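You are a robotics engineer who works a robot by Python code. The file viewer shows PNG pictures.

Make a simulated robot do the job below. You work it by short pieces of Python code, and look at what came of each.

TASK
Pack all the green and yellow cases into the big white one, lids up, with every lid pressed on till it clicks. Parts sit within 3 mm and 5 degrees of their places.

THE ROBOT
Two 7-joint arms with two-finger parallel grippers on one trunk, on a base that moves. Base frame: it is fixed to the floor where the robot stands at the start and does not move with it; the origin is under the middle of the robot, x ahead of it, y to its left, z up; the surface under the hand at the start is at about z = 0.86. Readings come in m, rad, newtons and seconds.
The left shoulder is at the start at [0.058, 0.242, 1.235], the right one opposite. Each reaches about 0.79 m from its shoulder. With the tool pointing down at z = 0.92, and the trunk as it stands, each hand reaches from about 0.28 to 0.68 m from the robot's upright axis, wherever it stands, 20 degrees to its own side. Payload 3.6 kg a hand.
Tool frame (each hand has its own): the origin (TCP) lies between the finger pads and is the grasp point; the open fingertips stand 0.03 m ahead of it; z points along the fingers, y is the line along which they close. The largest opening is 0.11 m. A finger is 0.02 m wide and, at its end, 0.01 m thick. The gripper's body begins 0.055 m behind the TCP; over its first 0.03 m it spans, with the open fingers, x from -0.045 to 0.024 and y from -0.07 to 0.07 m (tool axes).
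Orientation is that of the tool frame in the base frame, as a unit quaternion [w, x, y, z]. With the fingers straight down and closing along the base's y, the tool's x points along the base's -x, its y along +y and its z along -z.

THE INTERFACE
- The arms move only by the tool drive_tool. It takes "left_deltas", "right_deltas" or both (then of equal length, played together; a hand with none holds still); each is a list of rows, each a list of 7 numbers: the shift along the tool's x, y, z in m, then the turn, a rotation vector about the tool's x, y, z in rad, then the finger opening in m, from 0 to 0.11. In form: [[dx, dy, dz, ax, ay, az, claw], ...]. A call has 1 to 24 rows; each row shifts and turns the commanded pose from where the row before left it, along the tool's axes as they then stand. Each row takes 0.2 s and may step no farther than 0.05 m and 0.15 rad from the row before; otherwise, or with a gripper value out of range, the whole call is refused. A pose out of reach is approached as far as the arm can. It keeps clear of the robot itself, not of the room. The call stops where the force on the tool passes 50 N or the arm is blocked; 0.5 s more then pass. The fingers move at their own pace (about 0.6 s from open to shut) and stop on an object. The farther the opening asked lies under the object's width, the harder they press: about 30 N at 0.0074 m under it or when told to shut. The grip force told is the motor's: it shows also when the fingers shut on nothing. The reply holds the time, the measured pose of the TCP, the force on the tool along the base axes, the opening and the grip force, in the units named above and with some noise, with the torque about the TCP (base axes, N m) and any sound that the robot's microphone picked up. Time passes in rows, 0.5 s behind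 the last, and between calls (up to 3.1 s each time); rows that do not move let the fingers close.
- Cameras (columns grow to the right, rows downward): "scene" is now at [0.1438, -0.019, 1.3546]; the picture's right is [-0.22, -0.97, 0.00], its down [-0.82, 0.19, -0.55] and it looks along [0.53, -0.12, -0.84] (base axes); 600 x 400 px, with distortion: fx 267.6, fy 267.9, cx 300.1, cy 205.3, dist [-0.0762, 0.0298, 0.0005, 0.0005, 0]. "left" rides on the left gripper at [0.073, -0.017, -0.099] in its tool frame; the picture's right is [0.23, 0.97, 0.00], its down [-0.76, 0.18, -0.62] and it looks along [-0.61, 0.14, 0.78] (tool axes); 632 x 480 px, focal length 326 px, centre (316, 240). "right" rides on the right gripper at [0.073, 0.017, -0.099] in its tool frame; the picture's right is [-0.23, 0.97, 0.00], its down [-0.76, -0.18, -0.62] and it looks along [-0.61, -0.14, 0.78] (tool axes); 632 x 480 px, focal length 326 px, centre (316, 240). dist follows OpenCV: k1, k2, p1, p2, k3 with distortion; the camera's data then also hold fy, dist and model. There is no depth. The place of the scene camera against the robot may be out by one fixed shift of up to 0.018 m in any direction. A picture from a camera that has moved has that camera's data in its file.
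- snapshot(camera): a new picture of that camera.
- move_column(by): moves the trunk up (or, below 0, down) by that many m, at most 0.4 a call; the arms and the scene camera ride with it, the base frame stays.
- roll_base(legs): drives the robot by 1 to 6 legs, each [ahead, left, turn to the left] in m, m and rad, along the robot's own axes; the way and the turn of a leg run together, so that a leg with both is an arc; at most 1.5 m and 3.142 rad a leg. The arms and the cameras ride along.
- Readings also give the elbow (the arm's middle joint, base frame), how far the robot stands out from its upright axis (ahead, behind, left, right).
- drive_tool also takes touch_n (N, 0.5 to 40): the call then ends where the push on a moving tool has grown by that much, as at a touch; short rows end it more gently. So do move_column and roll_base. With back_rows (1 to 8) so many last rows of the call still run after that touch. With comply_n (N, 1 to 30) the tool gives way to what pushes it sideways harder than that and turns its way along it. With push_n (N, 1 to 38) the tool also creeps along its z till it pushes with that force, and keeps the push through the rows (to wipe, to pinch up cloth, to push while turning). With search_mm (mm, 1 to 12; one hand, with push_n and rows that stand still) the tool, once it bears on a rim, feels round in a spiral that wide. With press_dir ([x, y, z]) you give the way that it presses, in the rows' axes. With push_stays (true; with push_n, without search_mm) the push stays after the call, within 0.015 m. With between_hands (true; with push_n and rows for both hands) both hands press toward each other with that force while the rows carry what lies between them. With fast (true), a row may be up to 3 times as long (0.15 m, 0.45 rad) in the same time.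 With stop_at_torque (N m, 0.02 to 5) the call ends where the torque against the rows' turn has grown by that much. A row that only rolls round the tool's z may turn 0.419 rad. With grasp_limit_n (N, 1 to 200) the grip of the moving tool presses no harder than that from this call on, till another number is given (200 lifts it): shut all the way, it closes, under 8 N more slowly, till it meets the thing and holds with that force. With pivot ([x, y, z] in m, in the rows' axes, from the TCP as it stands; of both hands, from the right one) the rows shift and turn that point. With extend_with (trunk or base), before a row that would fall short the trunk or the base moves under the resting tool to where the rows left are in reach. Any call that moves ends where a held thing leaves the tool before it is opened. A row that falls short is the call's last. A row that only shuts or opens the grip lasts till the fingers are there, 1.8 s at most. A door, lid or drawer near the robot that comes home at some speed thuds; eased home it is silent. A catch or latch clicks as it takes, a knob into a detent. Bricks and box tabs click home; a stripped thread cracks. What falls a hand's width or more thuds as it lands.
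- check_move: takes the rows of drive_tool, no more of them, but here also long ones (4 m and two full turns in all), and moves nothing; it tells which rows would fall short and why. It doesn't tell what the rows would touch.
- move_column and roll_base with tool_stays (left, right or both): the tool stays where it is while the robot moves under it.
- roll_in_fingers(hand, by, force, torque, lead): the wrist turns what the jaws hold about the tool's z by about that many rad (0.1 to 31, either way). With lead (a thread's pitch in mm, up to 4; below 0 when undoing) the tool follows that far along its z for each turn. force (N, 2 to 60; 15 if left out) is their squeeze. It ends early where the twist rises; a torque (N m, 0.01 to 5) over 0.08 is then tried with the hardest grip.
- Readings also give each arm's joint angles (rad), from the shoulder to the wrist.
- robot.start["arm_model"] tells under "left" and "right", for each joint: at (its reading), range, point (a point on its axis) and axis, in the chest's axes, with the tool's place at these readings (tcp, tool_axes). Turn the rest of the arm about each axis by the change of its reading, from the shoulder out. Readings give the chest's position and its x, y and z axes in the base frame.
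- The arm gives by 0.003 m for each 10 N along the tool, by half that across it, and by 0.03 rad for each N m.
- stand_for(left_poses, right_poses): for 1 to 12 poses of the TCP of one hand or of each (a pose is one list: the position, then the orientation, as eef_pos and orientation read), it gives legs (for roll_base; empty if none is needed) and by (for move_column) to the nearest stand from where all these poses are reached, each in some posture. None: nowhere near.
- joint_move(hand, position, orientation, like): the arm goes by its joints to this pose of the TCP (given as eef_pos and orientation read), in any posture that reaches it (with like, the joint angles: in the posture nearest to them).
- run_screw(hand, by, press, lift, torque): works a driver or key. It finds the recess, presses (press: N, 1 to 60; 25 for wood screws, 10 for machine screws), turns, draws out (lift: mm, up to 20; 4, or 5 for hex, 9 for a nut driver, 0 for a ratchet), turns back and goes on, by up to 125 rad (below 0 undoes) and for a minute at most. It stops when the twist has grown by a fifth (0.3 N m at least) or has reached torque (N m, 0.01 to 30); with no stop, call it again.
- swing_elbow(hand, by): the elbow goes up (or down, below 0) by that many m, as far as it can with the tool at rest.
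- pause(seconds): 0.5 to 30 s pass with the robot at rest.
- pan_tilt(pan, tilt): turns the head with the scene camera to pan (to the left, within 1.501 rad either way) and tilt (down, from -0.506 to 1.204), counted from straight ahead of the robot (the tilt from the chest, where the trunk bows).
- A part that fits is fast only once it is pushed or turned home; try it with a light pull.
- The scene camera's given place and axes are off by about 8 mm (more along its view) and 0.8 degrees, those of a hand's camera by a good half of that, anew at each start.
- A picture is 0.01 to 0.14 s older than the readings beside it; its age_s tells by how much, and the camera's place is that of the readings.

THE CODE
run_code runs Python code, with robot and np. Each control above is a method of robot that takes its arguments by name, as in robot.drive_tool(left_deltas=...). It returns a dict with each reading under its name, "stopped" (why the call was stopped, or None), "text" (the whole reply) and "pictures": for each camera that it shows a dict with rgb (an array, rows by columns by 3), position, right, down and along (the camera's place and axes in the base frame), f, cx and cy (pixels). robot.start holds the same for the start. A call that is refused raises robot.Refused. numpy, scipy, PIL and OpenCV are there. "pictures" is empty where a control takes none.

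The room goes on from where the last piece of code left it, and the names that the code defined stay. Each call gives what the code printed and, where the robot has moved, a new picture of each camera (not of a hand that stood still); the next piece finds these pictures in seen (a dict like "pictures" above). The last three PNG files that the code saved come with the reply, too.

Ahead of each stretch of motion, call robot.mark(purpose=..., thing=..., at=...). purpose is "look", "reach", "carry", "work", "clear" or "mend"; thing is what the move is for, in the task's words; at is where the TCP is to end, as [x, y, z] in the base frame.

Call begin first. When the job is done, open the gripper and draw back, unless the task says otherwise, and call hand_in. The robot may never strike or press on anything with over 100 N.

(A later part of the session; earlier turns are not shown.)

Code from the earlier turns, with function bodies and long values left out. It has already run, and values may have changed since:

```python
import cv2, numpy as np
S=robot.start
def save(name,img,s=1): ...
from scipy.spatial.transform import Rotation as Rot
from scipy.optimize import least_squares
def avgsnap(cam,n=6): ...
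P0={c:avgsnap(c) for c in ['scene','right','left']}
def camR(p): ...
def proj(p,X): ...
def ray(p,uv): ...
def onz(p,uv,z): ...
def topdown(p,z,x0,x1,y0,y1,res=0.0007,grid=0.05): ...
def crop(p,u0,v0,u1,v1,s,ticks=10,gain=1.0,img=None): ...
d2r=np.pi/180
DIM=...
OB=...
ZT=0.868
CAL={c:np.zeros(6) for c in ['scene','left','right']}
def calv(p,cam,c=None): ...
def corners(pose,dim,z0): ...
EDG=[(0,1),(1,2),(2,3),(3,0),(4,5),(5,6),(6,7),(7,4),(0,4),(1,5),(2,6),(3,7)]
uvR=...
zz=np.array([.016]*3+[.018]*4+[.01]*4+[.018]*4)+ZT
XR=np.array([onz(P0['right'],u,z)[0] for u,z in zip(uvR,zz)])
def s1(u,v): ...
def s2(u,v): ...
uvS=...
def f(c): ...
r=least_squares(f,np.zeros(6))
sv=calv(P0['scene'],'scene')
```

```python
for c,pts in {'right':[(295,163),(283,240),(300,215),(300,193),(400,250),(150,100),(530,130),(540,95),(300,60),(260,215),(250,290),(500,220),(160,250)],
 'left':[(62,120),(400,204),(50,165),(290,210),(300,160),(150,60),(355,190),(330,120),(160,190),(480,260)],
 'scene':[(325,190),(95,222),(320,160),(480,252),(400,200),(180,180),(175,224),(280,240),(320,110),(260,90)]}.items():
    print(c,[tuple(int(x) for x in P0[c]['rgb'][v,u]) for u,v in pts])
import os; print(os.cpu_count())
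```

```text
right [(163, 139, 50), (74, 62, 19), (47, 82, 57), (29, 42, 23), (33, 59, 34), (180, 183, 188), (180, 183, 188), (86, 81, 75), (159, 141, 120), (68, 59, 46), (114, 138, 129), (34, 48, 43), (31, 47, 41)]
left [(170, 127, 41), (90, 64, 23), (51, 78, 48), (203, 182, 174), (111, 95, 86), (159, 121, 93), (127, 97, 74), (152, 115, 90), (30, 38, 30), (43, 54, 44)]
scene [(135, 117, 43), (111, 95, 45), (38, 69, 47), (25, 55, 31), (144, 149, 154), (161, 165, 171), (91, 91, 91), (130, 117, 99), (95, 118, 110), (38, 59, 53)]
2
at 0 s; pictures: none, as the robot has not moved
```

```python
from scipy.ndimage import map_coordinates, gaussian_filter1d
from scipy.spatial import ConvexHull
WBAL={'right':np.array([1.02,1,.975]),'left':np.array([.9,1,1.04]),'scene':np.array([1.03,1,.965])}
def cls(col,cam):
    c=(np.asarray(col,float)+1)*WBAL[cam]; r,g,b=c[...,0],c[...,1],c[...,2]
    out=np.full(r.shape,'?')
    out[(g/r>1.1)&(b/g>=.82)]='T'
    out[(r/g>1.04)&(b/g>=.62)&(b/r<.88)]='B'
    out[(g/r>1.22)&(b/g<.82)]='G'
    out[(b/g<.58)&(r/g>1.0)]='Y'
    out[(b/r>=.88)&(g/r<=1.1)&(g>45)]='W'
    return out
def samp(img,uv):
    return np.stack([map_coordinates(img[...,k],[uv[...,1],uv[...,0]],order=1,mode='nearest') for k in range(3)],-1)
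def fimg(v):
    if 'fl' not in v: v['fl']=v['rgb'].astype(np.float32)
    return v['fl']
def sil_edges(p,C):
    uv=proj(p,C); h=ConvexHull(uv).vertices
    return [(h[i],h[(i+1)%len(h)]) for i in range(len(h))],uv
def measure(v,p,C,col,rng=3.,step=1.5,margin=2.,edges=None,cen=None,okout=None):
    """returns rows (i,j,u,v,weight) of found silhouette edge points"""
    cam=v['cam']; img=fimg(v); H,W=img.shape[:2]
    if ((C-p['position'])@np.asarray(p['along'])).min()<0.03: return []
    es,uv=sil_edges(p,C); cen=uv.mean(0); out=[]
    if edges is not None: es=[e for e in es if (min(e),max(e)) in edges]
    for i,j in es:
        a,b=uv[i],uv[j]; L=np.linalg.norm(b-a)
        if L<2*margin+1: continue
        t=(b-a)/L; n=np.array([t[1],-t[0]])
        if n@((a+b)/2-cen)<0: n=-n
        ss=np.arange(margin,L-margin+1e-6,max(step,L/60))
        ds=np.arange(-rng-3,rng+3.01,.25)
        pts=a+ss[:,None,None]*t+ds[None,:,None]*n
        ok=(pts[...,0].min(1)>1)&(pts[...,0].max(1)<W-2)&(pts[...,1].min(1)>1)&(pts[...,1].max(1)<H-2)
        if not ok.any(): continue
        pts=pts[ok]
        pr=(samp(img,pts)+samp(img,pts+.7*t)+samp(img,pts-.7*t))/3
        cl=cls(pr,cam)
        if v.get('mask') is not None:
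            m=v['mask'][np.round(pts[...,1]).astype(int),np.round(pts[...,0]).astype(int)]
        else: m=np.zeros(cl.shape,bool)
        g=gaussian_filter1d(pr,2,axis=1,order=1)*4
        for k in range(len(pts)):
            ins=cl[k]==col
            tr=[q for q in range(10,len(ds)-11) if ins[q] and ins[q-4:q].all() and not ins[q+1:q+8].any()]
            if not tr: continue
            q=min(tr,key=lambda q:abs(ds[q]))
            if m[k,max(q-10,0):q+11].any(): continue
            ci,co=pr[k,q-6],pr[k,q+7]
            if okout is not None and cl[k,q+7] not in okout: continue
            dv=co-ci; nd=np.linalg.norm(dv)
            if nd<10: continue
            gg=g[k]@dv/nd
            w=slice(q-5,q+7); qq=q-5+int(np.argmax(gg[w]))
            if qq in (q-5,q+6): continue
            den=gg[qq-1]-2*gg[qq]+gg[qq+1]; off=.5*(gg[qq-1]-gg[qq+1])/den if den<0 else 0
            e=pts[k,qq]+off*.25*n
            out.append((i,j,e[0],e[1],min(1,nd/40)))
    return out
def edge_res(p,C,M):
    uv=proj(p,C); i=M[:,0].astype(int); j=M[:,1].astype(int)
    t=uv[j]-uv[i]; t/=np.linalg.norm(t,axis=1)[:,None]; d=M[:,2:4]-uv[i]
    return (d[:,0]*t[:,1]-d[:,1]*t[:,0])*M[:,4]
def polymask(polys,shape=(480,632),grow=2):
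    m=np.zeros(shape,np.uint8)
    for q in polys: cv2.fillPoly(m,[np.round(q).astype(np.int32)],1)
    return cv2.dilate(m,np.ones((2*grow+1,2*grow+1),np.uint8))>0
for c in P0: P0[c]['cam']=c
P0['right']['mask']=polymask([np.array([[177,193],[160,195],[135,235],[40,340],[0,345],[0,480],[632,480],[632,265],[575,228],[523,163],[500,162],[472,133],[444,135],[444,182],[508,284],[145,338],[197,228]])])
P0['left']['mask']=polymask([np.array([[193,135],[168,132],[147,160],[122,160],[40,235],[0,235],[0,480],[632,480],[632,335],[560,322],[500,235],[460,193],[440,192],[425,228],[465,310],[145,260],[193,175]])])
P0['scene']['mask']=polymask([np.array([[240,0],[275,0],[274,124],[258,124]]),np.array([[0,0],[60,50],[120,160],[105,171],[0,90]])],(400,600))
OB['YL5']=[.745,.167,-15*d2r];OB['YL6']=[.778,.232,80*d2r];OB['YB6']=[.177,-.428,68*d2r]
def typ(k): return k[:2]
def draw(v,p,Cs,M=None,box=None,s=3,gain=1.3):
    box=box or (0,0,v['rgb'].shape[1],v['rgb'].shape[0]); o=crop(v,*box,s,ticks=20,gain=gain)
    T=lambda uv:np.round(((uv-np.array(box[:2])+.5)*s-.5)*16).astype(int)
    for C in Cs:
        if ((C-p['position'])@np.asarray(p['along'])).min()<0.02: continue
        uv=T(proj(p,C))
        for i,j in EDG: cv2.line(o,tuple(map(int,uv[i])),tuple(map(int,uv[j])),(255,0,255) if i>=4 else (0,200,255),1,cv2.LINE_AA,4)
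    if M is not None:
        for m in M:
            for e in T(np.asarray(m)[:,2:4]): cv2.circle(o,tuple(map(int,e)),16,(255,0,0),-1,cv2.LINE_AA,4)
    return o
def ba0(rng,freecam=True):
    global ZT
    obs=[]
    for c in P0:
        p=calv(P0[c],c)
        for k in OB:
            M=measure(P0[c],p,corners(OB[k],DIM[typ(k)],ZT),k[0],rng=rng)
            if len(M)>4: obs.append((c,k,np.array(M)))
    ks=list(OB); ts=list(DIM); cs=list(CAL)
    x0=np.r_[np.ravel([OB[k] for k in ks]),np.ravel([DIM[t] for t in ts]),np.ravel([CAL[c] for c in cs]),ZT]
    def un(x):
        o=dict(zip(ks,x[:3*len(ks)].reshape(-1,3))); x=x[3*len(ks):]
        d=dict(zip(ts,x[:3*len(ts)].reshape(-1,3))); x=x[3*len(ts):]
        return o,d,dict(zip(cs,x[:18].reshape(-1,6))),x[18]
    def f(x):
        o,d,ca,z=un(x); ps={c:calv(P0[c],c,ca[c]) for c in cs}
        r=[edge_res(ps[c],corners(o[k],d[typ(k)],z),M) for c,k,M in obs]
        r+=[ca['scene']/np.array([.008]*3+[.012]*3)*.6,ca['left']/np.array([.005]*3+[.003]*3)*.6,ca['right']/np.array([.005]*3+[.003]*3)*.6,(x[:60]-x0[:60])*5]
        return np.concatenate(r)
    r=least_squares(f,x0,loss='soft_l1',f_scale=.4,x_scale=0.001,max_nfev=25)
    o,d,ca,ZT=un(r.x)
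    for k in o: OB[k]=list(o[k])
    for k in d: DIM[k]=list(d[k])
    CAL.update(ca); print('rms',np.sqrt(np.mean(r.fun**2)),len(r.fun),'ZT',ZT)
    return obs
for rng in (6,5,3,2): obs=ba0(rng)
print({k:np.round(np.array(v)*1000,1) for k,v in DIM.items()}); print({k:np.round(v,4) for k,v in CAL.items()})
for k in OB: print(k,np.round(OB[k][:2],4),round(OB[k][2]/d2r,1))
for c,n,b in [('scene','a.png',(60,90,550,310)),('right','b.png',(0,0,632,310)),('left','c.png',(0,80,440,310))]:
    save(n,draw(P0[c],calv(P0[c],c),[corners(OB[k],DIM[typ(k)],ZT) for k in OB],[M for cc,k,M in obs if cc==c],b,3))
```

```text
rms 0.7624670382050815 3127 ZT 0.8691992329480486
rms 0.6943058920631113 3208 ZT 0.878896297154868
rms 0.59858615011092 3181 ZT 0.875250140610502
rms 0.41210240398316333 3127 ZT 0.8749104133770887
{'WB': array([221.9, 118.5,  36.7]), 'WL': array([233.7, 121.5,  18.9]), 'GB': array([99.9, 62.4, 27. ]), 'GL': array([106.3,  66.7,  20.3]), 'YB': array([49.6, 39.3, 15.2]), 'YL': array([54.1, 44.3, 13.2])}
{'scene': array([ 0.0083,  0.002 , -0.0017,  0.014 ,  0.0172,  0.0065]), 'left': array([ 0.005 , -0.0009,  0.0033, -0.0001,  0.004 , -0.0075]), 'right': array([-0.0027,  0.0043, -0.0006,  0.0005, -0.0018,  0.0028])}
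WB [0.549  0.1431] -5.8
WL [ 0.3846 -0.3056] -16.3
GB1 [ 0.6771 -0.0258] 72.9
GB2 [ 0.5202 -0.4379] 64.0
GB3 [ 0.2694 -0.4118] 74.1
GL1 [ 0.5389 -0.0169] -32.2
GL2 [ 0.5334 -0.1706] 66.7
GL3 [ 0.3702 -0.4744] 75.4
YB1 [0.4934 0.3216] 82.4
YB2 [0.5861 0.2974] 40.1
YB3 [0.6507 0.2702] 30.7
YB4 [ 0.6084 -0.2201] -45.3
YB5 [ 0.4762 -0.5315] -58.4
YB6 [ 0.1853 -0.4207] 64.0
YL1 [ 0.453  -0.1579] -81.6
YL2 [ 0.5772 -0.2883] -58.8
YL3 [ 0.6589 -0.134 ] -18.5
YL4 [0.7211 0.0739] 45.0
YL5 [0.7428 0.166 ] -16.4
YL6 [0.7742 0.2316] 79.6
at 0 s; pictures: a.png, b.png, c.png
```

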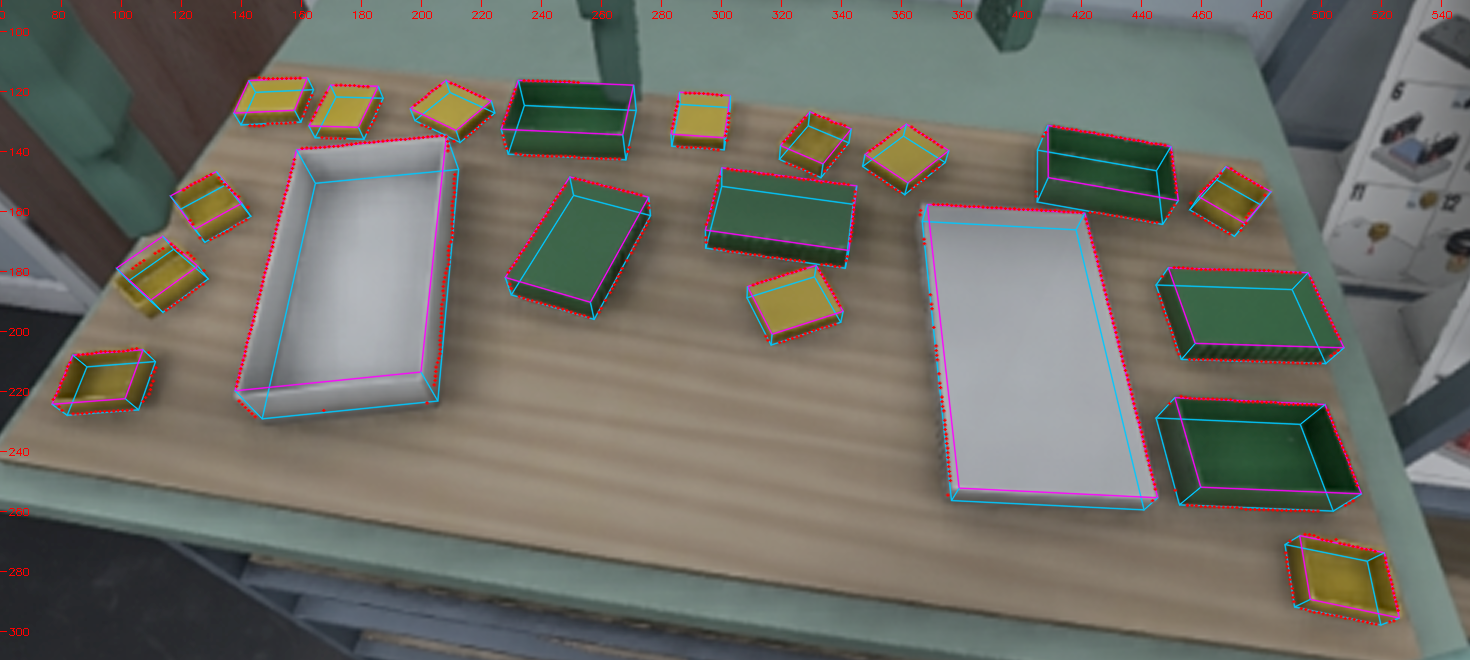

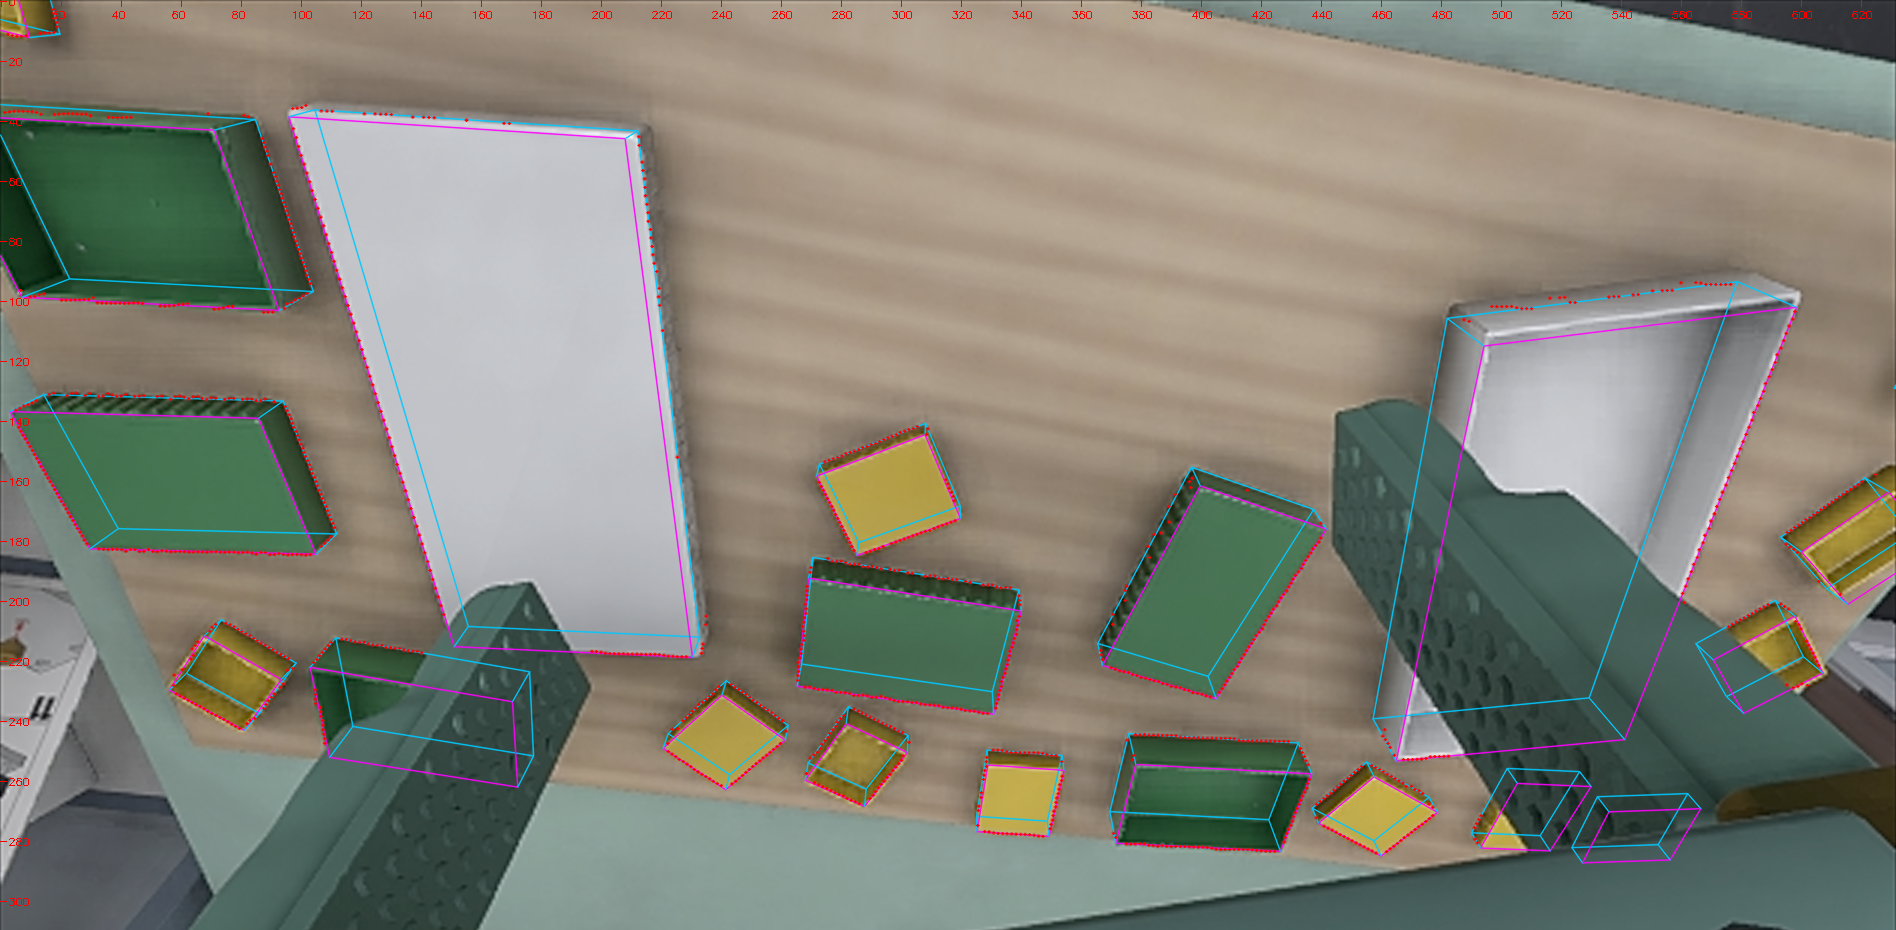

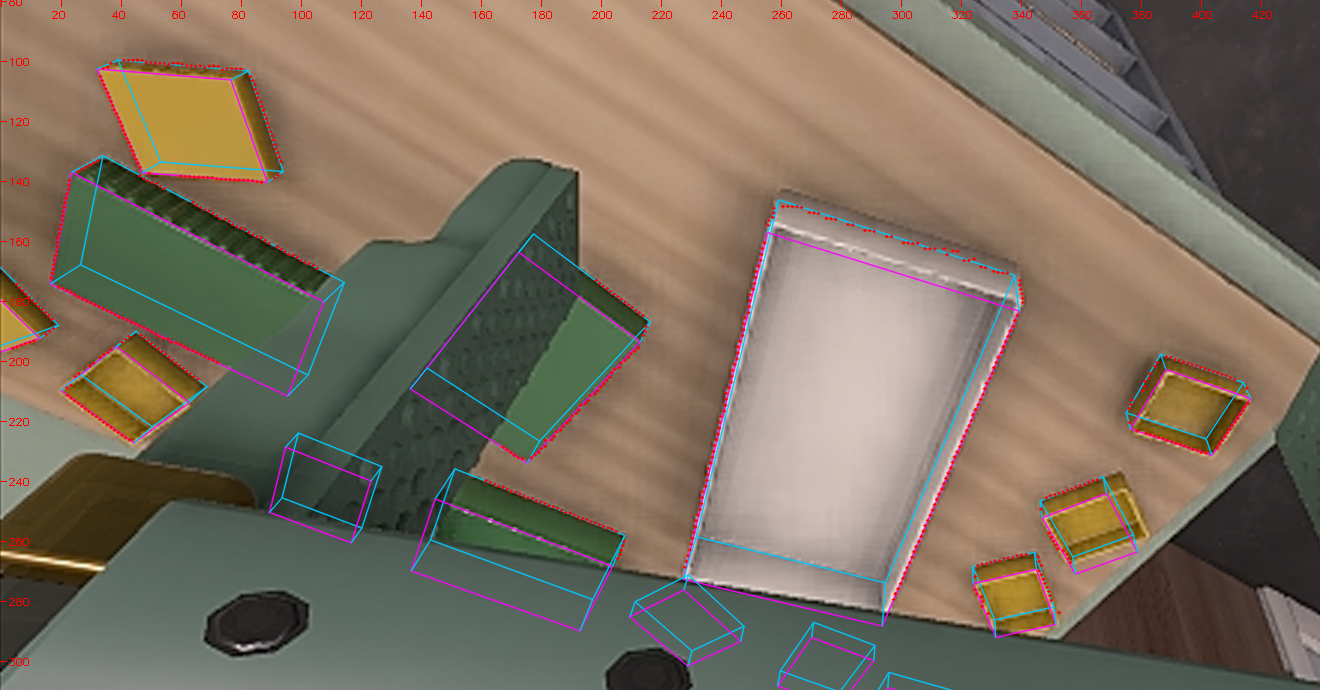

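```python
OB['YB2']=[.584,.297,-51*d2r]
save('a.png',crop(P0['right'],450,80,620,270,6,gain=1.0))
save('b.png',crop(P0['right'],85,20,250,230,6,gain=1.0))
def Rdown(yaw):
    "tool down; yaw 0 = start orientation (closing along base y)"
    return Rot.from_euler('z',yaw).as_matrix()@np.diag([-1.,1,-1])
def quat(R):
    q=Rot.from_matrix(R).as_quat(); return [q[3],q[0],q[1],q[2]]
def Rq(q): return Rot.from_quat([q[1],q[2],q[3],q[0]]).as_matrix()
def pose7(p,yaw): return [float(x) for x in list(p)+quat(Rdown(yaw))]
def wrap(a,m=np.pi): return (a+m/2)%m-m/2
def PP(k,z=0.915,ref=0): return pose7([OB[k][0],OB[k][1],z],ref+wrap(OB[k][2]-ref))
for name,L,R in [('all',['YL4','YL5','YL6','YB1','YB2','YB3','GB1','WB'],['YL1','YL2','YL3','YB4','YB5','YB6','GB2','GB3','GL3']),
   ('left',['YL4','YL5','YL6','YB1','YB2','YB3','GB1'],None),('right',None,['YL1','YL2','YL3','YB4','YB5','YB6','GB2','GB3','GL3'])]:
    kw={}
    if L: kw['left_poses']=[PP(k) for k in L]
    if R: kw['right_poses']=[PP(k) for k in R]
    r=robot.stand_for(**kw); print(name,r)
```

```text
all {'stopped': None, 'text': 'legs: None\nby: None', 'legs': None, 'by': None, 'pictures': {}}
left {'stopped': None, 'text': 'legs: [[0.075, 0.15, 0.0], [0.0, 0.0, -1.047]]\nby: 0.0', 'legs': [[0.075, 0.15, 0.0], [0.0, 0.0, -1.047]], 'by': 0.0, 'pictures': {}}
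right {'stopped': None, 'text': 'legs: [[0.0, 0.0, 0.524]]\nby: -0.1', 'legs': [[0.0, 0.0, 0.524]], 'by': -0.1, 'pictures': {}}
at 0 s; pictures: scene, a.png, b.png
```

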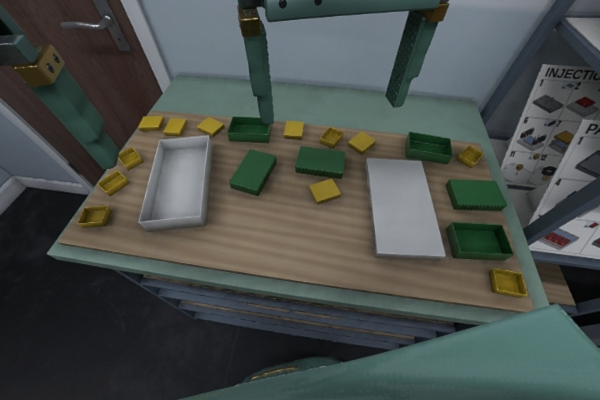

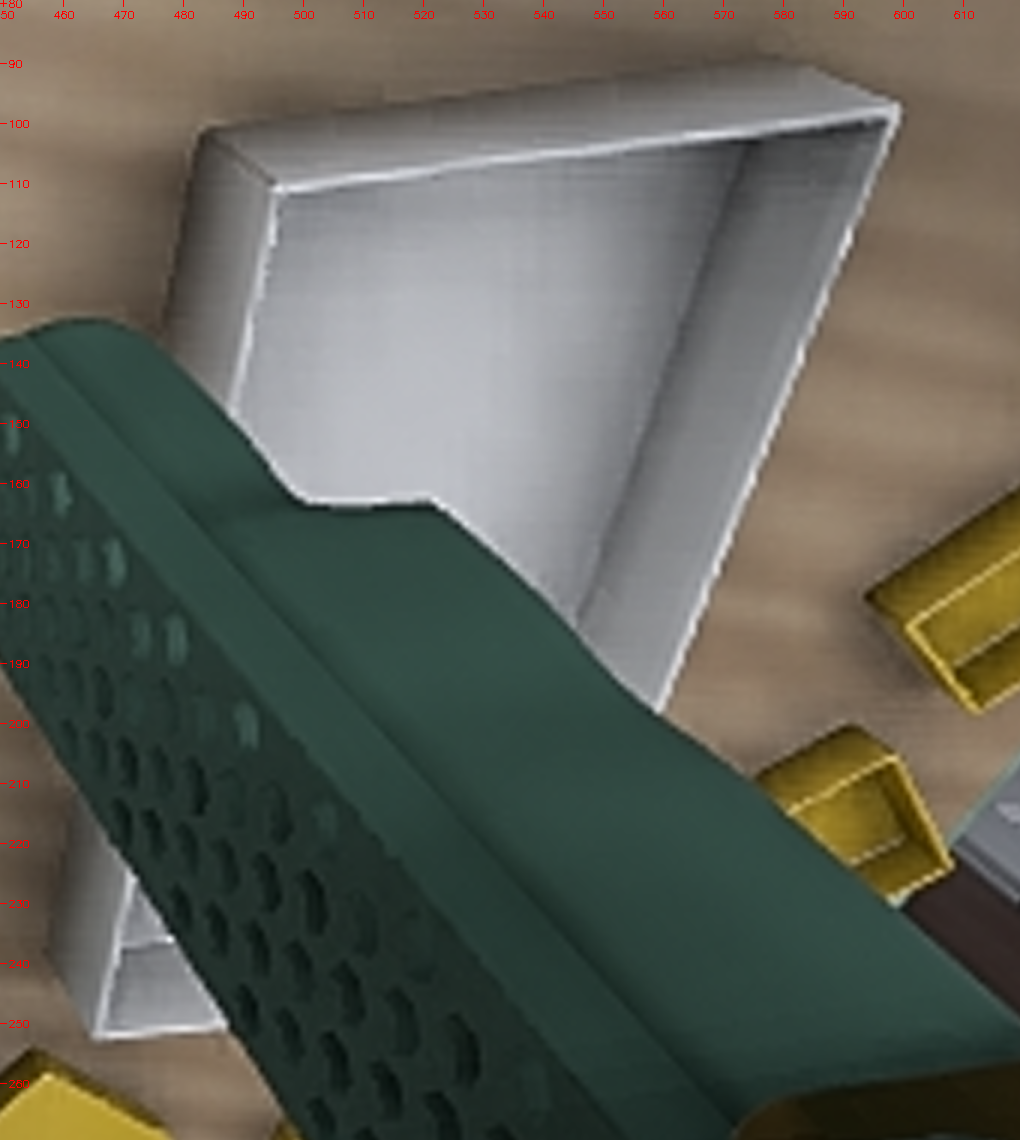

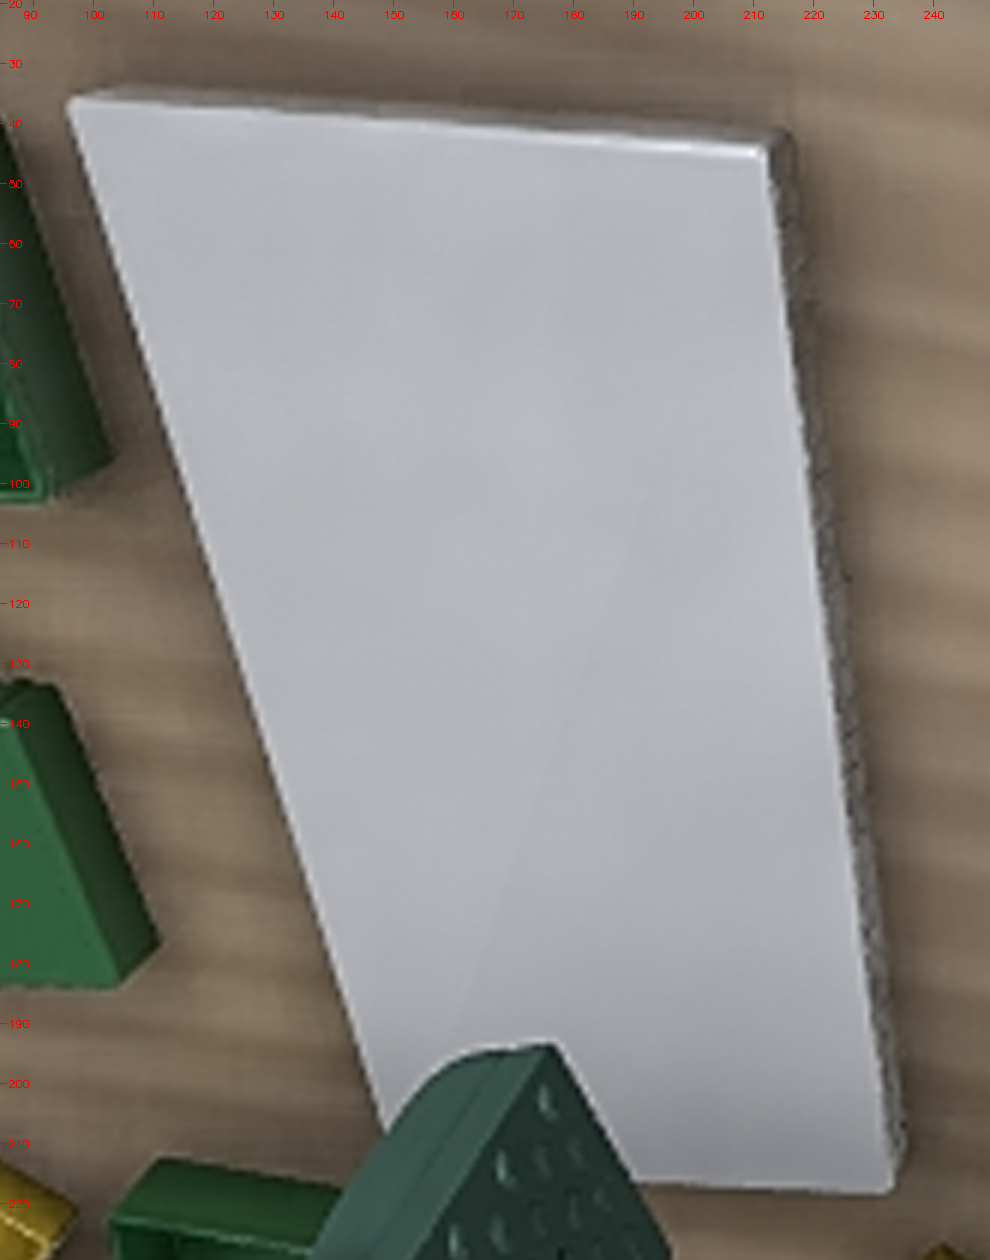

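```python
MAN=[('right','WB',{6:(494.8,110.3),5:(600,96.5),2:(482.5,100.8),1:(582,89),7:(464.5,252.8),3:(456.5,239)}),
('left','WB',{6:(255.5,152.3),5:(340.7,178.8),2:(258.3,141.8),1:(339,168)}),
('scene','WB',{4:s1(497,250),7:s1(748,226),5:s1(392,660),6:s1(705,628),1:s1(440,708),2:s1(735,678)}),
('right','WL',{6:(95.5,35.7),5:(212.3,43),1:(216.5,41),4:(233.3,218.2),0:(235.7,211),2:(104,33.7)}),
('scene','WL',{6:s2(828,778),5:s2(481,768),4:s2(436,291),7:s2(710,306)})]
TOPE={(4,5),(5,6),(6,7),(4,7)}
def ba0(rng):
    global ZT
    obs=[]
    for c in P0:
        p=calv(P0[c],c)
        for k in OB:
            M=measure(P0[c],p,corners(OB[k],DIM[typ(k)],ZT),k[0],rng=rng,edges=TOPE if k[0]=='W' else None)
            if len(M)>4: obs.append((c,k,np.array(M)))
    ks=list(OB); ts=list(DIM); cs=list(CAL)
    x0=np.r_[np.ravel([OB[k] for k in ks]),np.ravel([DIM[t] for t in ts]),np.ravel([CAL[c] for c in cs]),ZT]
    def un(x):
        o=dict(zip(ks,x[:3*len(ks)].reshape(-1,3))); x=x[3*len(ks):]
        d=dict(zip(ts,x[:3*len(ts)].reshape(-1,3))); x=x[3*len(ts):]
        return o,d,dict(zip(cs,x[:18].reshape(-1,6))),x[18]
    def f(x):
        o,d,ca,z=un(x); ps={c:calv(P0[c],c,ca[c]) for c in cs}
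        r=[edge_res(ps[c],corners(o[k],d[typ(k)],z),M) for c,k,M in obs]
        for c,k,m in MAN:
            e=(proj(ps[c],corners(o[k],d[k],z)[list(m)])-np.array(list(m.values()))).ravel(); r+=[e]*4
        r+=[ca['scene']/np.array([.008]*3+[.012]*3)*.6,ca['left']/np.array([.005]*3+[.003]*3)*.6,ca['right']/np.array([.005]*3+[.003]*3)*.6,(x[:60]-x0[:60])*5]
        return np.concatenate(r)
    r=least_squares(f,x0,loss='soft_l1',f_scale=.4,x_scale=0.001,max_nfev=25)
    o,d,ca,ZT=un(r.x)
    for k in o: OB[k]=list(o[k])
    for k in d: DIM[k]=list(d[k])
    CAL.update(ca); print('rms',np.sqrt(np.mean(r.fun**2)),len(r.fun),'ZT',ZT)
    return obs
for rng in (4,2,1.5): obs=ba0(rng)
print({k:np.round(np.array(v)*1000,1) for k,v in DIM.items()}); print({k:np.round(v,4) for k,v in CAL.items()})
for k in OB: print(k,np.round(OB[k][:2],4),round(OB[k][2]/d2r,1))
AM=S['arm_model']
def fk(h,q,full=False):
    m=AM[h]; R=np.eye(3); t=np.zeros(3); pts=[];axs=[]
    for i in range(7):
        a=np.array(m['axis'][i]);a/=np.linalg.norm(a); p=np.array(m['point'][i])
        pts.append(R@p+t); axs.append(R@a)
        Ri=Rot.from_rotvec(a*(q[i]-m['at'][i])).as_matrix()
        t=R@(p-Ri@p)+t; R=R@Ri
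    P=R@np.array(m['tcp'])+t; RR=R@np.array(m['tool_axes']).T
    return (P,RR,np.array(pts),np.array(axs)) if full else (P,RR)
for h in AM:
    P,RR=fk(h,S[h+'_joint angles']); C=np.array(S['chest axes']).T
    print(C@P+S['chest position'],S[h+'_eef_pos'],np.round(C@RR,3))
    pts=np.array(AM[h]['point']); print(np.linalg.norm(pts[3]-pts[1]),np.linalg.norm(pts[5]-pts[3]),np.linalg.norm(pts[5]-AM[h]['tcp']))
p=calv(P0['scene'],'scene')
print(onz(p,[[47,255],[300,297],[540,327],[178,76],[475,104],[548,305]],ZT-.004))
```

```text
rms 0.33723342825282926 3166 ZT 0.8701907077736188
rms 0.2984795576736278 3172 ZT 0.8695819316147692
rms 0.2913516901260957 3162 ZT 0.8692373818721865
{'WB': array([229.8, 120.5,  38.1]), 'WL': array([237.9, 127.6,  20.7]), 'GB': array([101.3,  63.1,  27.5]), 'GL': array([107.4,  67.4,  20.9]), 'YB': array([50.2, 39.8, 15.5]), 'YL': array([54.3, 44.7, 13.9])}
{'scene': array([ 0.0089,  0.0023, -0.0009,  0.0136,  0.0185,  0.0051]), 'left': array([ 0.0051,  0.002 ,  0.0054, -0.0002,  0.0051, -0.0076]), 'right': array([-0.0039,  0.0034,  0.0003,  0.0005, -0.002 ,  0.0031])}
WB [0.55  0.145] -5.9
WL [ 0.3853 -0.3052] -16.5
GB1 [ 0.6832 -0.0256] 72.8
GB2 [ 0.5237 -0.443 ] 63.9
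GB3 [ 0.2695 -0.4161] 73.9
GL1 [ 0.543  -0.0167] -32.3
GL2 [ 0.5372 -0.1722] 66.6
GL3 [ 0.3715 -0.4796] 75.3
YB1 [0.4976 0.3264] 82.4
YB2 [0.5846 0.3021] -51.4
YB3 [0.6568 0.2741] 30.3
YB4 [ 0.6132 -0.2223] -45.3
YB5 [ 0.4791 -0.5377] -58.1
YB6 [ 0.1842 -0.4251] 64.0
YL1 [ 0.4558 -0.1594] -81.6
YL2 [ 0.5814 -0.2914] -58.8
YL3 [ 0.6644 -0.1353] -18.6
YL4 [0.7277 0.0753] 45.1
YL5 [0.7499 0.1687] -16.8
YL6 [0.7816 0.2353] 79.7
[0.31408184 0.15061517 1.21066086] [0.3145, 0.15, 1.2099] [[-1.    -0.002 -0.002]
 [-0.002  1.    -0.001]
 [ 0.002 -0.001 -1.   ]]
0.3133163417378672 0.28949243513432266 0.19006590962084707
[ 0.3319416  -0.10295399  1.21522282] [0.3315, -0.1033, 1.2161] [[-1.    -0.001 -0.001]
 [-0.001  1.     0.   ]
 [ 0.001  0.    -1.   ]]
0.3134095882387774 0.28949378231665013 0.18997697228874874
[[ 0.43381129  0.41357685  0.86523738]
 [ 0.25003474 -0.05828384  0.86523738]
 [ 0.10521101 -0.44408252  0.86523738]
 [ 1.02627722  0.17698177  0.86523738]
 [ 0.6790503  -0.69620807  0.86523738]
 [ 0.13271169 -0.4841555   0.86523738]]
at 0 s; pictures: none, as the robot has not moved
```

```python
save('a.png',crop(P0['scene'],30,230,600,400,3,ticks=20,gain=2.2))
for z in (0,0.1,0.2,0.3):
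    print(z,np.round(onz(p,[[197,318],[370,345],[300,357],[232,385],[345,360]],z)[:,:2],3).tolist())
# trunk geometry: how far do poses reach
for x in (0.62,0.66,0.70,0.74,0.78):
    print(x,robot.stand_for(left_poses=[pose7([x,0.24,0.91],0)])['text'].replace('\n',' '))
def rows_to(P0_,R0_,P1,R1,op,n=1):
    rv=Rot.from_matrix(R0_.T@R1).as_rotvec(); out=[]; P=np.array(P0_,float);R=R0_
    for i in range(1,n+1):
        Pn=np.array(P0_)+(np.array(P1)-P0_)*i/n
        out.append(list(R.T@(Pn-P))+list(rv/n)+[op]); P=Pn; R=R@Rot.from_rotvec(rv/n).as_matrix()
    return out
for x in (0.62,0.66,0.70,0.74,0.78):
    r=robot.check_move(left_deltas=rows_to(S['left_eef_pos'],Rq(S['left_orientation']),[x,.24,.91],Rdown(0),.08,4)); print(x,r['text'])
```

```text
0 [[0.48, 0.393], [0.188, -0.372], [0.213, -0.052], [0.171, 0.255], [0.156, -0.243]]
0.1 [[0.453, 0.361], [0.183, -0.347], [0.207, -0.05], [0.168, 0.234], [0.154, -0.227]]
0.2 [[0.427, 0.33], [0.179, -0.321], [0.2, -0.048], [0.165, 0.212], [0.152, -0.211]]
0.3 [[0.401, 0.298], [0.174, -0.296], [0.194, -0.047], [0.161, 0.191], [0.15, -0.195]]
0.62 legs: [] by: -0.3
0.66 legs: [[0.0, 0.0, -0.262]] by: -0.2
0.7 legs: [[0.0, 0.0, -0.524]] by: -0.2
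0.74 legs: [[0.075, 0.15, 0.0], [0.0, 0.0, -0.524]] by: -0.1
0.78 legs: [[0.075, 0.15, 0.0], [0.0, 0.0, -1.047]] by: 0.0
0.62 left hand would fall short: row 4 (row 4: joint 7 at its end (1 is at the shoulder); short by 0.024 m and 0.017 rad; another posture of the arm reaches the last pose; with extend_with the robot looks for a place from which the rows are in reach)
0.66 left hand would fall short: row 4 (row 4: joint 7 at its end (1 is at the shoulder); short by 0.075 m and 0.0 rad; the last pose is in reach with the trunk moved by -0.15 m; with extend_with the robot looks for a place from which the rows are in reach)
0.7 left hand would fall short: row 4 (row 4: joint 7 at its end (1 is at the shoulder); short by 0.122 m and 0.0 rad; the last pose is in reach with the trunk moved by -0.25 m; with extend_with the robot looks for a place from which the rows are in reach)
0.74 left hand would fall short: row 3, 4 (row 3: joint 7 at its end (1 is at the shoulder); short by 0.038 m and 0.0 rad; the last pose is in reach with the trunk moved by -0.25 m; with extend_with the robot looks for a place from which the rows are in reach)
0.78 left hand would fall short: row 3, 4 (row 3: joint 7 at its end (1 is at the shoulder); short by 0.075 m and 0.0 rad; no clear posture reaches the last pose from here; it does with the base 0.1 m ahead and 0.0 to the left and the trunk moved by -0.3; with extend_with the robot looks for a place from which the rows are in reach)
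at 0 s; pictures: scene, a.png
```

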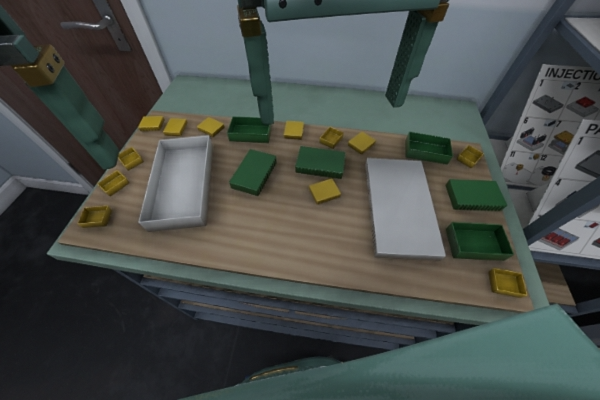

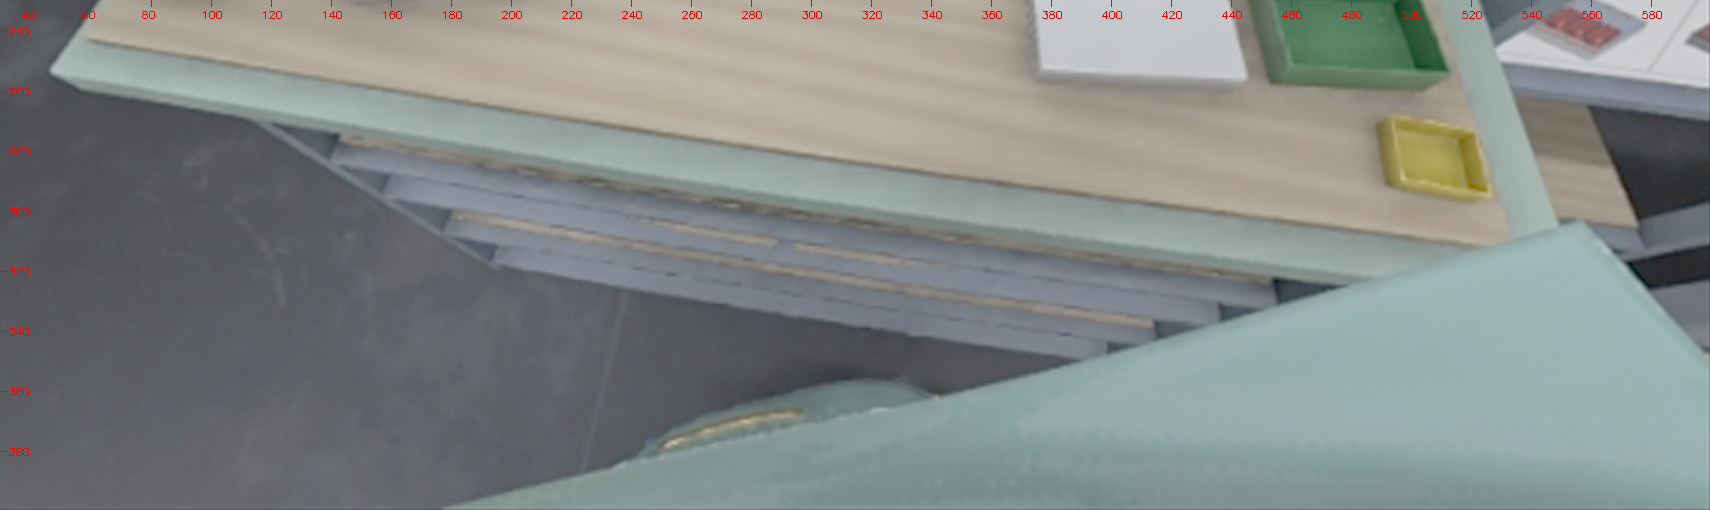

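```python
def rodr(a,t):
    K=np.array([[0,-a[2],a[1]],[a[2],0,-a[0]],[-a[1],a[0],0]]); return np.eye(3)+np.sin(t)*K+(1-np.cos(t))*K@K
AMN={h:dict(ax=np.array(AM[h]['axis'])/np.linalg.norm(AM[h]['axis'],axis=1)[:,None],pt=np.array(AM[h]['point']),at=np.array(AM[h]['at']),rg=np.array(AM[h]['range']),tcp=np.array(AM[h]['tcp']),R=np.array(AM[h]['tool_axes']).T) for h in AM}
def fk(h,q):
    m=AMN[h]; R=np.eye(3); t=np.zeros(3); pts=np.zeros((7,3));axs=np.zeros((7,3))
    for i in range(7):
        a=m['ax'][i]; p=m['pt'][i]; pts[i]=R@p+t; axs[i]=R@a
        Ri=rodr(a,q[i]-m['at'][i]); t=R@(p-Ri@p)+t; R=R@Ri
    return R@m['tcp']+t,R@m['R'],pts,axs
def logR(R):
    v=np.array([R[2,1]-R[1,2],R[0,2]-R[2,0],R[1,0]-R[0,1]])/2; s=np.linalg.norm(v); c=(np.trace(R)-1)/2
    return v if s<1e-9 else v/s*np.arctan2(s,c)
def ik(h,q,P,R,chest,it=40,mar=0.05):
    cp,cR=chest; Pt=cR.T@(np.asarray(P)-cp); Rt=cR.T@R; q=np.array(q,float); rg=AMN[h]['rg']
    for _ in range(it):
        p,Rr,pts,axs=fk(h,q); e=np.r_[Pt-p,.3*logR(Rt@Rr.T)]
        if np.linalg.norm(e)<2e-4: break
        J=np.r_[np.cross(axs,p-pts).T,.3*axs.T]; act=np.ones(7,bool)
        for _2 in range(3):
            Ja=J*act; dq=Ja.T@np.linalg.solve(Ja@Ja.T+1e-4*np.eye(6),e)
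            bad=((q+dq<rg[:,0]+mar)&(dq<0)&(q<=rg[:,0]+mar+1e-6))|((q+dq>rg[:,1]-mar)&(dq>0)&(q>=rg[:,1]-mar-1e-6))
            if not (bad&act).any(): break
            act&=~bad
        dq*=min(1,.3/np.abs(dq).max()); q=np.clip(q+dq,rg[:,0]+mar,rg[:,1]-mar)
    return q,np.linalg.norm(e),cp+cR@pts[3]
def chest_of(r): return (np.array(r['chest position']),np.array(r['chest axes']).T)
def ikpath(h,q,Pa,ya,Pb,yb,chest,n=8):
    worst=0
    for i in range(1,n+1):
        q,e,el=ik(h,q,np.array(Pa)+(np.array(Pb)-Pa)*i/n,Rdown(ya+(yb-ya)*i/n),chest); worst=max(worst,e)
    return q,e,el,worst
ch=chest_of(S)
for h,pts in [('right',[(.456,-.159),(.55,-.2),(.27,-.416),(.184,-.425),(.37,-.48),(.45,0.05)])]:
  for xy in pts:
    print(h,xy)
    for y in range(-90,271,45):
        q,e,el,w=ikpath(h,S[h+'_joint angles'],S[h+'_eef_pos'],0,[*xy,.91],y*d2r,ch)
        print('  ',y,np.round(q,2),round(e,4),np.round(el,2))
```

```text
right (0.456, -0.159)
   -90 [ 1.34  0.64 -1.55  1.76 -2.4   1.73 -0.97] 0.0 [ 0.31 -0.41  1.15]
   -45 [ 1.42  0.64 -1.66  1.76 -2.32  1.64 -1.7 ] 0.0 [ 0.32 -0.4   1.16]
   0 [ 1.49  0.63 -1.75  1.76 -2.24  1.56 -2.44] 0.0 [ 0.32 -0.4   1.18]
   45 [ 2.    0.35 -2.5   1.78 -1.58  0.85 -2.95] 0.0051 [ 0.35 -0.33  1.31]
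   90 [ 2.    0.32 -2.52  2.04 -2.19  0.81 -2.95] 0.0873 [ 0.35 -0.32  1.31]
   135 [ 2.19 -0.04 -2.52  2.18 -2.31  0.67 -2.95] 0.1869 [ 0.35 -0.26  1.34]
   180 [ 2.75 -0.35 -2.52  2.41 -2.59  0.11 -2.95] 0.2337 [ 0.25 -0.12  1.45]
   225 [ 2.86 -0.35 -2.52  2.16 -2.81 -0.63 -2.95] 0.2679 [ 0.19 -0.12  1.49]
   270 [ 1.55 -0.35 -2.34  0.08 -2.81 -2.81 -2.95] 0.2387 [ 0.34 -0.11  1.18]
right (0.55, -0.2)
   -90 [ 1.39  0.55 -1.54  1.31 -2.29  1.67 -1.3 ] 0.0001 [ 0.33 -0.38  1.16]
   -45 [ 1.45  0.54 -1.64  1.31 -2.19  1.6  -2.04] 0.0001 [ 0.33 -0.38  1.17]
   0 [ 1.5   0.54 -1.73  1.31 -2.11  1.54 -2.8 ] 0.0001 [ 0.34 -0.38  1.18]
   45 [ 2.19  0.34 -2.52  1.55 -1.39  0.64 -2.95] 0.1751 [ 0.33 -0.36  1.32]
   90 [ 1.92  0.4  -2.52  1.84 -2.31  0.73 -2.95] 0.1411 [ 0.35 -0.35  1.28]
   135 [ 1.74  0.45 -2.52  1.6  -2.81  0.18 -2.95] 0.2351 [ 0.34 -0.38  1.23]
   180 [ 2.74 -0.35 -2.52  2.46 -2.81  0.38 -2.95] 0.3221 [ 0.22 -0.12  1.47]
   225 [ 2.9  -0.35 -2.52  2.12 -2.81 -0.65 -2.95] 0.3493 [ 0.18 -0.12  1.5 ]
   270 [ 1.58 -0.35 -2.52  0.08 -2.81 -2.63 -2.95] 0.2479 [ 0.34 -0.12  1.18]
right (0.27, -0.416)
   -90 [ 1.43  1.68 -1.87  2.27 -2.31  1.35 -1.29] 0.0001 [ 0.05 -0.55  1.23]
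   -45 [ 1.49  1.68 -1.93  2.27 -2.31  1.36 -2.08] 0.0001 [ 0.05 -0.55  1.23]
   0 [ 1.55  1.68 -1.98  2.27 -2.32  1.37 -2.87] 0.0001 [ 0.05 -0.55  1.22]
   45 [ 1.83  1.37 -2.52  2.35 -2.66  1.27 -2.95] 0.0885 [ 0.14 -0.54  1.22]
   90 [ 1.73  0.86 -2.52  2.46 -2.81  1.41 -2.95] 0.1953 [ 0.27 -0.47  1.22]
   135 [ 2.06 -0.04 -2.52  2.46 -2.22  1.07 -2.95] 0.3035 [ 0.37 -0.23  1.27]
   180 [ 2.76 -0.35 -2.52  2.46 -2.81 -0.18 -2.95] 0.3672 [ 0.21 -0.12  1.48]
   225 [ 2.92 -0.35 -2.52  2.46 -2.81 -0.65 -2.95] 0.3605 [ 0.17 -0.12  1.5 ]
code12:25: RuntimeWarning: divide by zero encountered in scalar divide
  dq*=min(1,.3/np.abs(dq).max()); q=np.clip(q+dq,rg[:,0]+mar,rg[:,1]-mar)
   270 [ 2.92 -0.35 -2.52  2.46 -2.81 -0.99 -2.95] 0.4582 [ 0.17 -0.12  1.5 ]
right (0.184, -0.425)
   -90 [ 1.45  1.97 -2.02  2.45 -2.41  1.29 -1.36] 0.0 [-0.04 -0.54  1.24]
   -45 [ 1.47  1.97 -2.03  2.45 -2.42  1.3  -2.15] 0.0 [-0.04 -0.54  1.24]
   0 [ 1.48  1.98 -2.04  2.45 -2.42  1.3  -2.94] 0.0 [-0.04 -0.54  1.24]
   45 [ 1.61  1.56 -2.52  2.46 -2.81  1.29 -2.95] 0.101 [ 0.09 -0.55  1.21]
   90 [ 1.59  0.85 -2.52  2.46 -2.81  1.45 -2.95] 0.2062 [ 0.27 -0.46  1.19]
   135 [ 1.88 -0.12 -2.52  2.46 -2.22  1.18 -2.95] 0.304 [ 0.37 -0.2   1.21]
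   180 [ 2.2  -0.35 -2.52  2.46 -2.53  0.68 -2.95] 0.3922 [ 0.28 -0.12  1.42]
   225 [ 2.92 -0.35 -2.52  2.46 -2.81 -0.78 -2.95] 0.3613 [ 0.17 -0.12  1.5 ]
   270 [ 2.92 -0.35 -2.52  2.46 -2.81 -1.05 -2.95] 0.4519 [ 0.17 -0.12  1.5 ]
right (0.37, -0.48)
   -90 [ 1.44  1.47 -1.75  1.82 -2.1   1.38 -1.59] 0.0001 [ 0.11 -0.55  1.22]
   -45 [ 1.5   1.47 -1.82  1.82 -2.09  1.38 -2.37] 0.0001 [ 0.11 -0.55  1.22]
   0 [ 2.09  1.39 -2.52  1.87 -2.05  1.22 -2.95] 0.0216 [ 0.13 -0.55  1.24]
   45 [ 1.86  1.25 -2.52  2.02 -2.5   1.02 -2.95] 0.1241 [ 0.17 -0.53  1.23]
   90 [ 1.52  1.21 -2.52  1.55 -2.81  0.02 -2.95] 0.2121 [ 0.18 -0.53  1.19]
   135 [ 2.03  0.26 -2.52  2.46 -2.49  1.24 -2.95] 0.3806 [ 0.36 -0.3   1.26]
   180 [ 2.9  -0.35 -2.52  2.46 -2.81 -0.24 -2.95] 0.4445 [ 0.18 -0.12  1.49]
   225 [ 2.92 -0.35 -2.52  2.46 -2.81 -0.6  -2.95] 0.4424 [ 0.17 -0.12  1.5 ]
   270 [ 2.92 -0.35 -2.52  2.46 -2.81 -0.98 -2.95] 0.5275 [ 0.17 -0.12  1.5 ]
right (0.45, 0.05)
   -90 [ 1.35  0.03 -1.58  1.34 -2.44  1.79 -0.8 ] 0.0 [ 0.35 -0.22  1.13]
   -45 [ 1.42  0.03 -1.67  1.34 -2.32  1.7  -1.52] 0.0 [ 0.36 -0.22  1.15]
   0 [ 1.48  0.02 -1.75  1.34 -2.21  1.62 -2.26] 0.0 [ 0.36 -0.22  1.17]
   45 [ 1.63 -0.03 -1.96  1.34 -1.92  1.39 -2.95] 0.0001 [ 0.37 -0.21  1.21]
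   90 [ 2.08 -0.13 -2.36  1.58 -1.73  0.67 -2.95] 0.1639 [ 0.33 -0.14  1.36]
   135 [ 2.19 -0.32 -2.52  1.93 -2.18  0.43 -2.95] 0.1296 [ 0.32 -0.13  1.36]
   180 [ 2.47 -0.35 -2.52  1.98 -2.81 -0.13 -2.75] 0.1669 [ 0.28 -0.12  1.42]
   225 [ 2.35 -0.35 -2.52  1.47 -2.81 -1.02 -2.95] 0.1828 [ 0.3  -0.12  1.39]
   270 [ 1.76 -0.35 -2.52  0.5  -2.81 -2.15 -2.95] 0.2238 [ 0.35 -0.12  1.23]
at 0 s; pictures: none, as the robot has not moved
```

```python
save('a.png',crop(P0['scene'],420,0,600,400,3,ticks=20,gain=1.8))
save('b.png',crop(P0['right'],0,60,160,360,4,ticks=20,gain=1.5))
TA=-20.9*d2r
def uvT(X):
    X=np.asarray(X); c,s=np.cos(TA),np.sin(TA); return np.stack([X[...,0]*c+X[...,1]*s,-X[...,0]*s+X[...,1]*c],-1)
def xyT(u,v):
    c,s=np.cos(TA),np.sin(TA); return np.array([u*c-v*s,u*s+v*c])
p=calv(P0['scene'],'scene')
print('table',np.round(uvT(onz(p,[[47,255],[300,297],[540,327],[178,76],[475,104],[548,305]],ZT-.004)),3).tolist())
for px in [(530,226),(600,187),(533,243),(600,215),(480,115),(545,0),(490,125),(570,0)]:
    print(px,[np.round(uvT(onz(p,[px],z)[0]),2).tolist() for z in (.5,.7,.9,1.0,1.1)])
for k in OB: print(k,np.round(uvT(np.array(OB[k][:2])),3),round((OB[k][2]-TA)/d2r))
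```

```text
table [[0.258, 0.541], [0.254, 0.035], [0.257, -0.377], [0.896, 0.531], [0.883, -0.408], [0.297, -0.405]]
(530, 226) [[0.72, -0.77], [0.58, -0.58], [0.44, -0.4], [0.37, -0.3], [0.3, -0.21]]
(600, 187) [[0.96, -1.13], [0.76, -0.86], [0.56, -0.59], [0.46, -0.45], [0.37, -0.31]]
(533, 243) [[0.64, -0.76], [0.52, -0.57], [0.4, -0.39], [0.34, -0.3], [0.28, -0.2]]
(600, 215) [[0.81, -1.06], [0.65, -0.81], [0.49, -0.55], [0.4, -0.42], [0.32, -0.29]]
(480, 115) [[1.37, -0.74], [1.07, -0.56], [0.78, -0.38], [0.63, -0.29], [0.48, -0.2]]
(545, 0) [[3.1, -1.7], [2.39, -1.29], [1.68, -0.88], [1.33, -0.68], [0.98, -0.47]]
(490, 125) [[1.3, -0.77], [1.02, -0.58], [0.74, -0.4], [0.6, -0.3], [0.46, -0.21]]
(570, 0) [[3.11, -1.89], [2.4, -1.44], [1.69, -0.98], [1.33, -0.76], [0.98, -0.53]]
WB [0.462 0.332] 15
WL [ 0.469 -0.148] 4
GB1 [0.647 0.22 ] 94
GB2 [ 0.647 -0.227] 85
GB3 [ 0.4   -0.293] 95
GL1 [0.513 0.178] -11
GL2 [0.563 0.031] 87
GL3 [ 0.518 -0.315] 96
YB1 [0.348 0.482] 103
YB2 [0.438 0.491] -30
YB3 [0.516 0.49 ] 51
YB4 [0.652 0.011] -24
YB5 [ 0.639 -0.331] -37
YB6 [ 0.324 -0.331] 85
YL1 [0.483 0.014] -61
YL2 [ 0.647 -0.065] -38
YL3 [0.669 0.111] 2
YL4 [0.653 0.33 ] 66
YL5 [0.64  0.425] 4
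YL6 [0.646 0.499] 101
at 0 s; pictures: a.png, b.png
```

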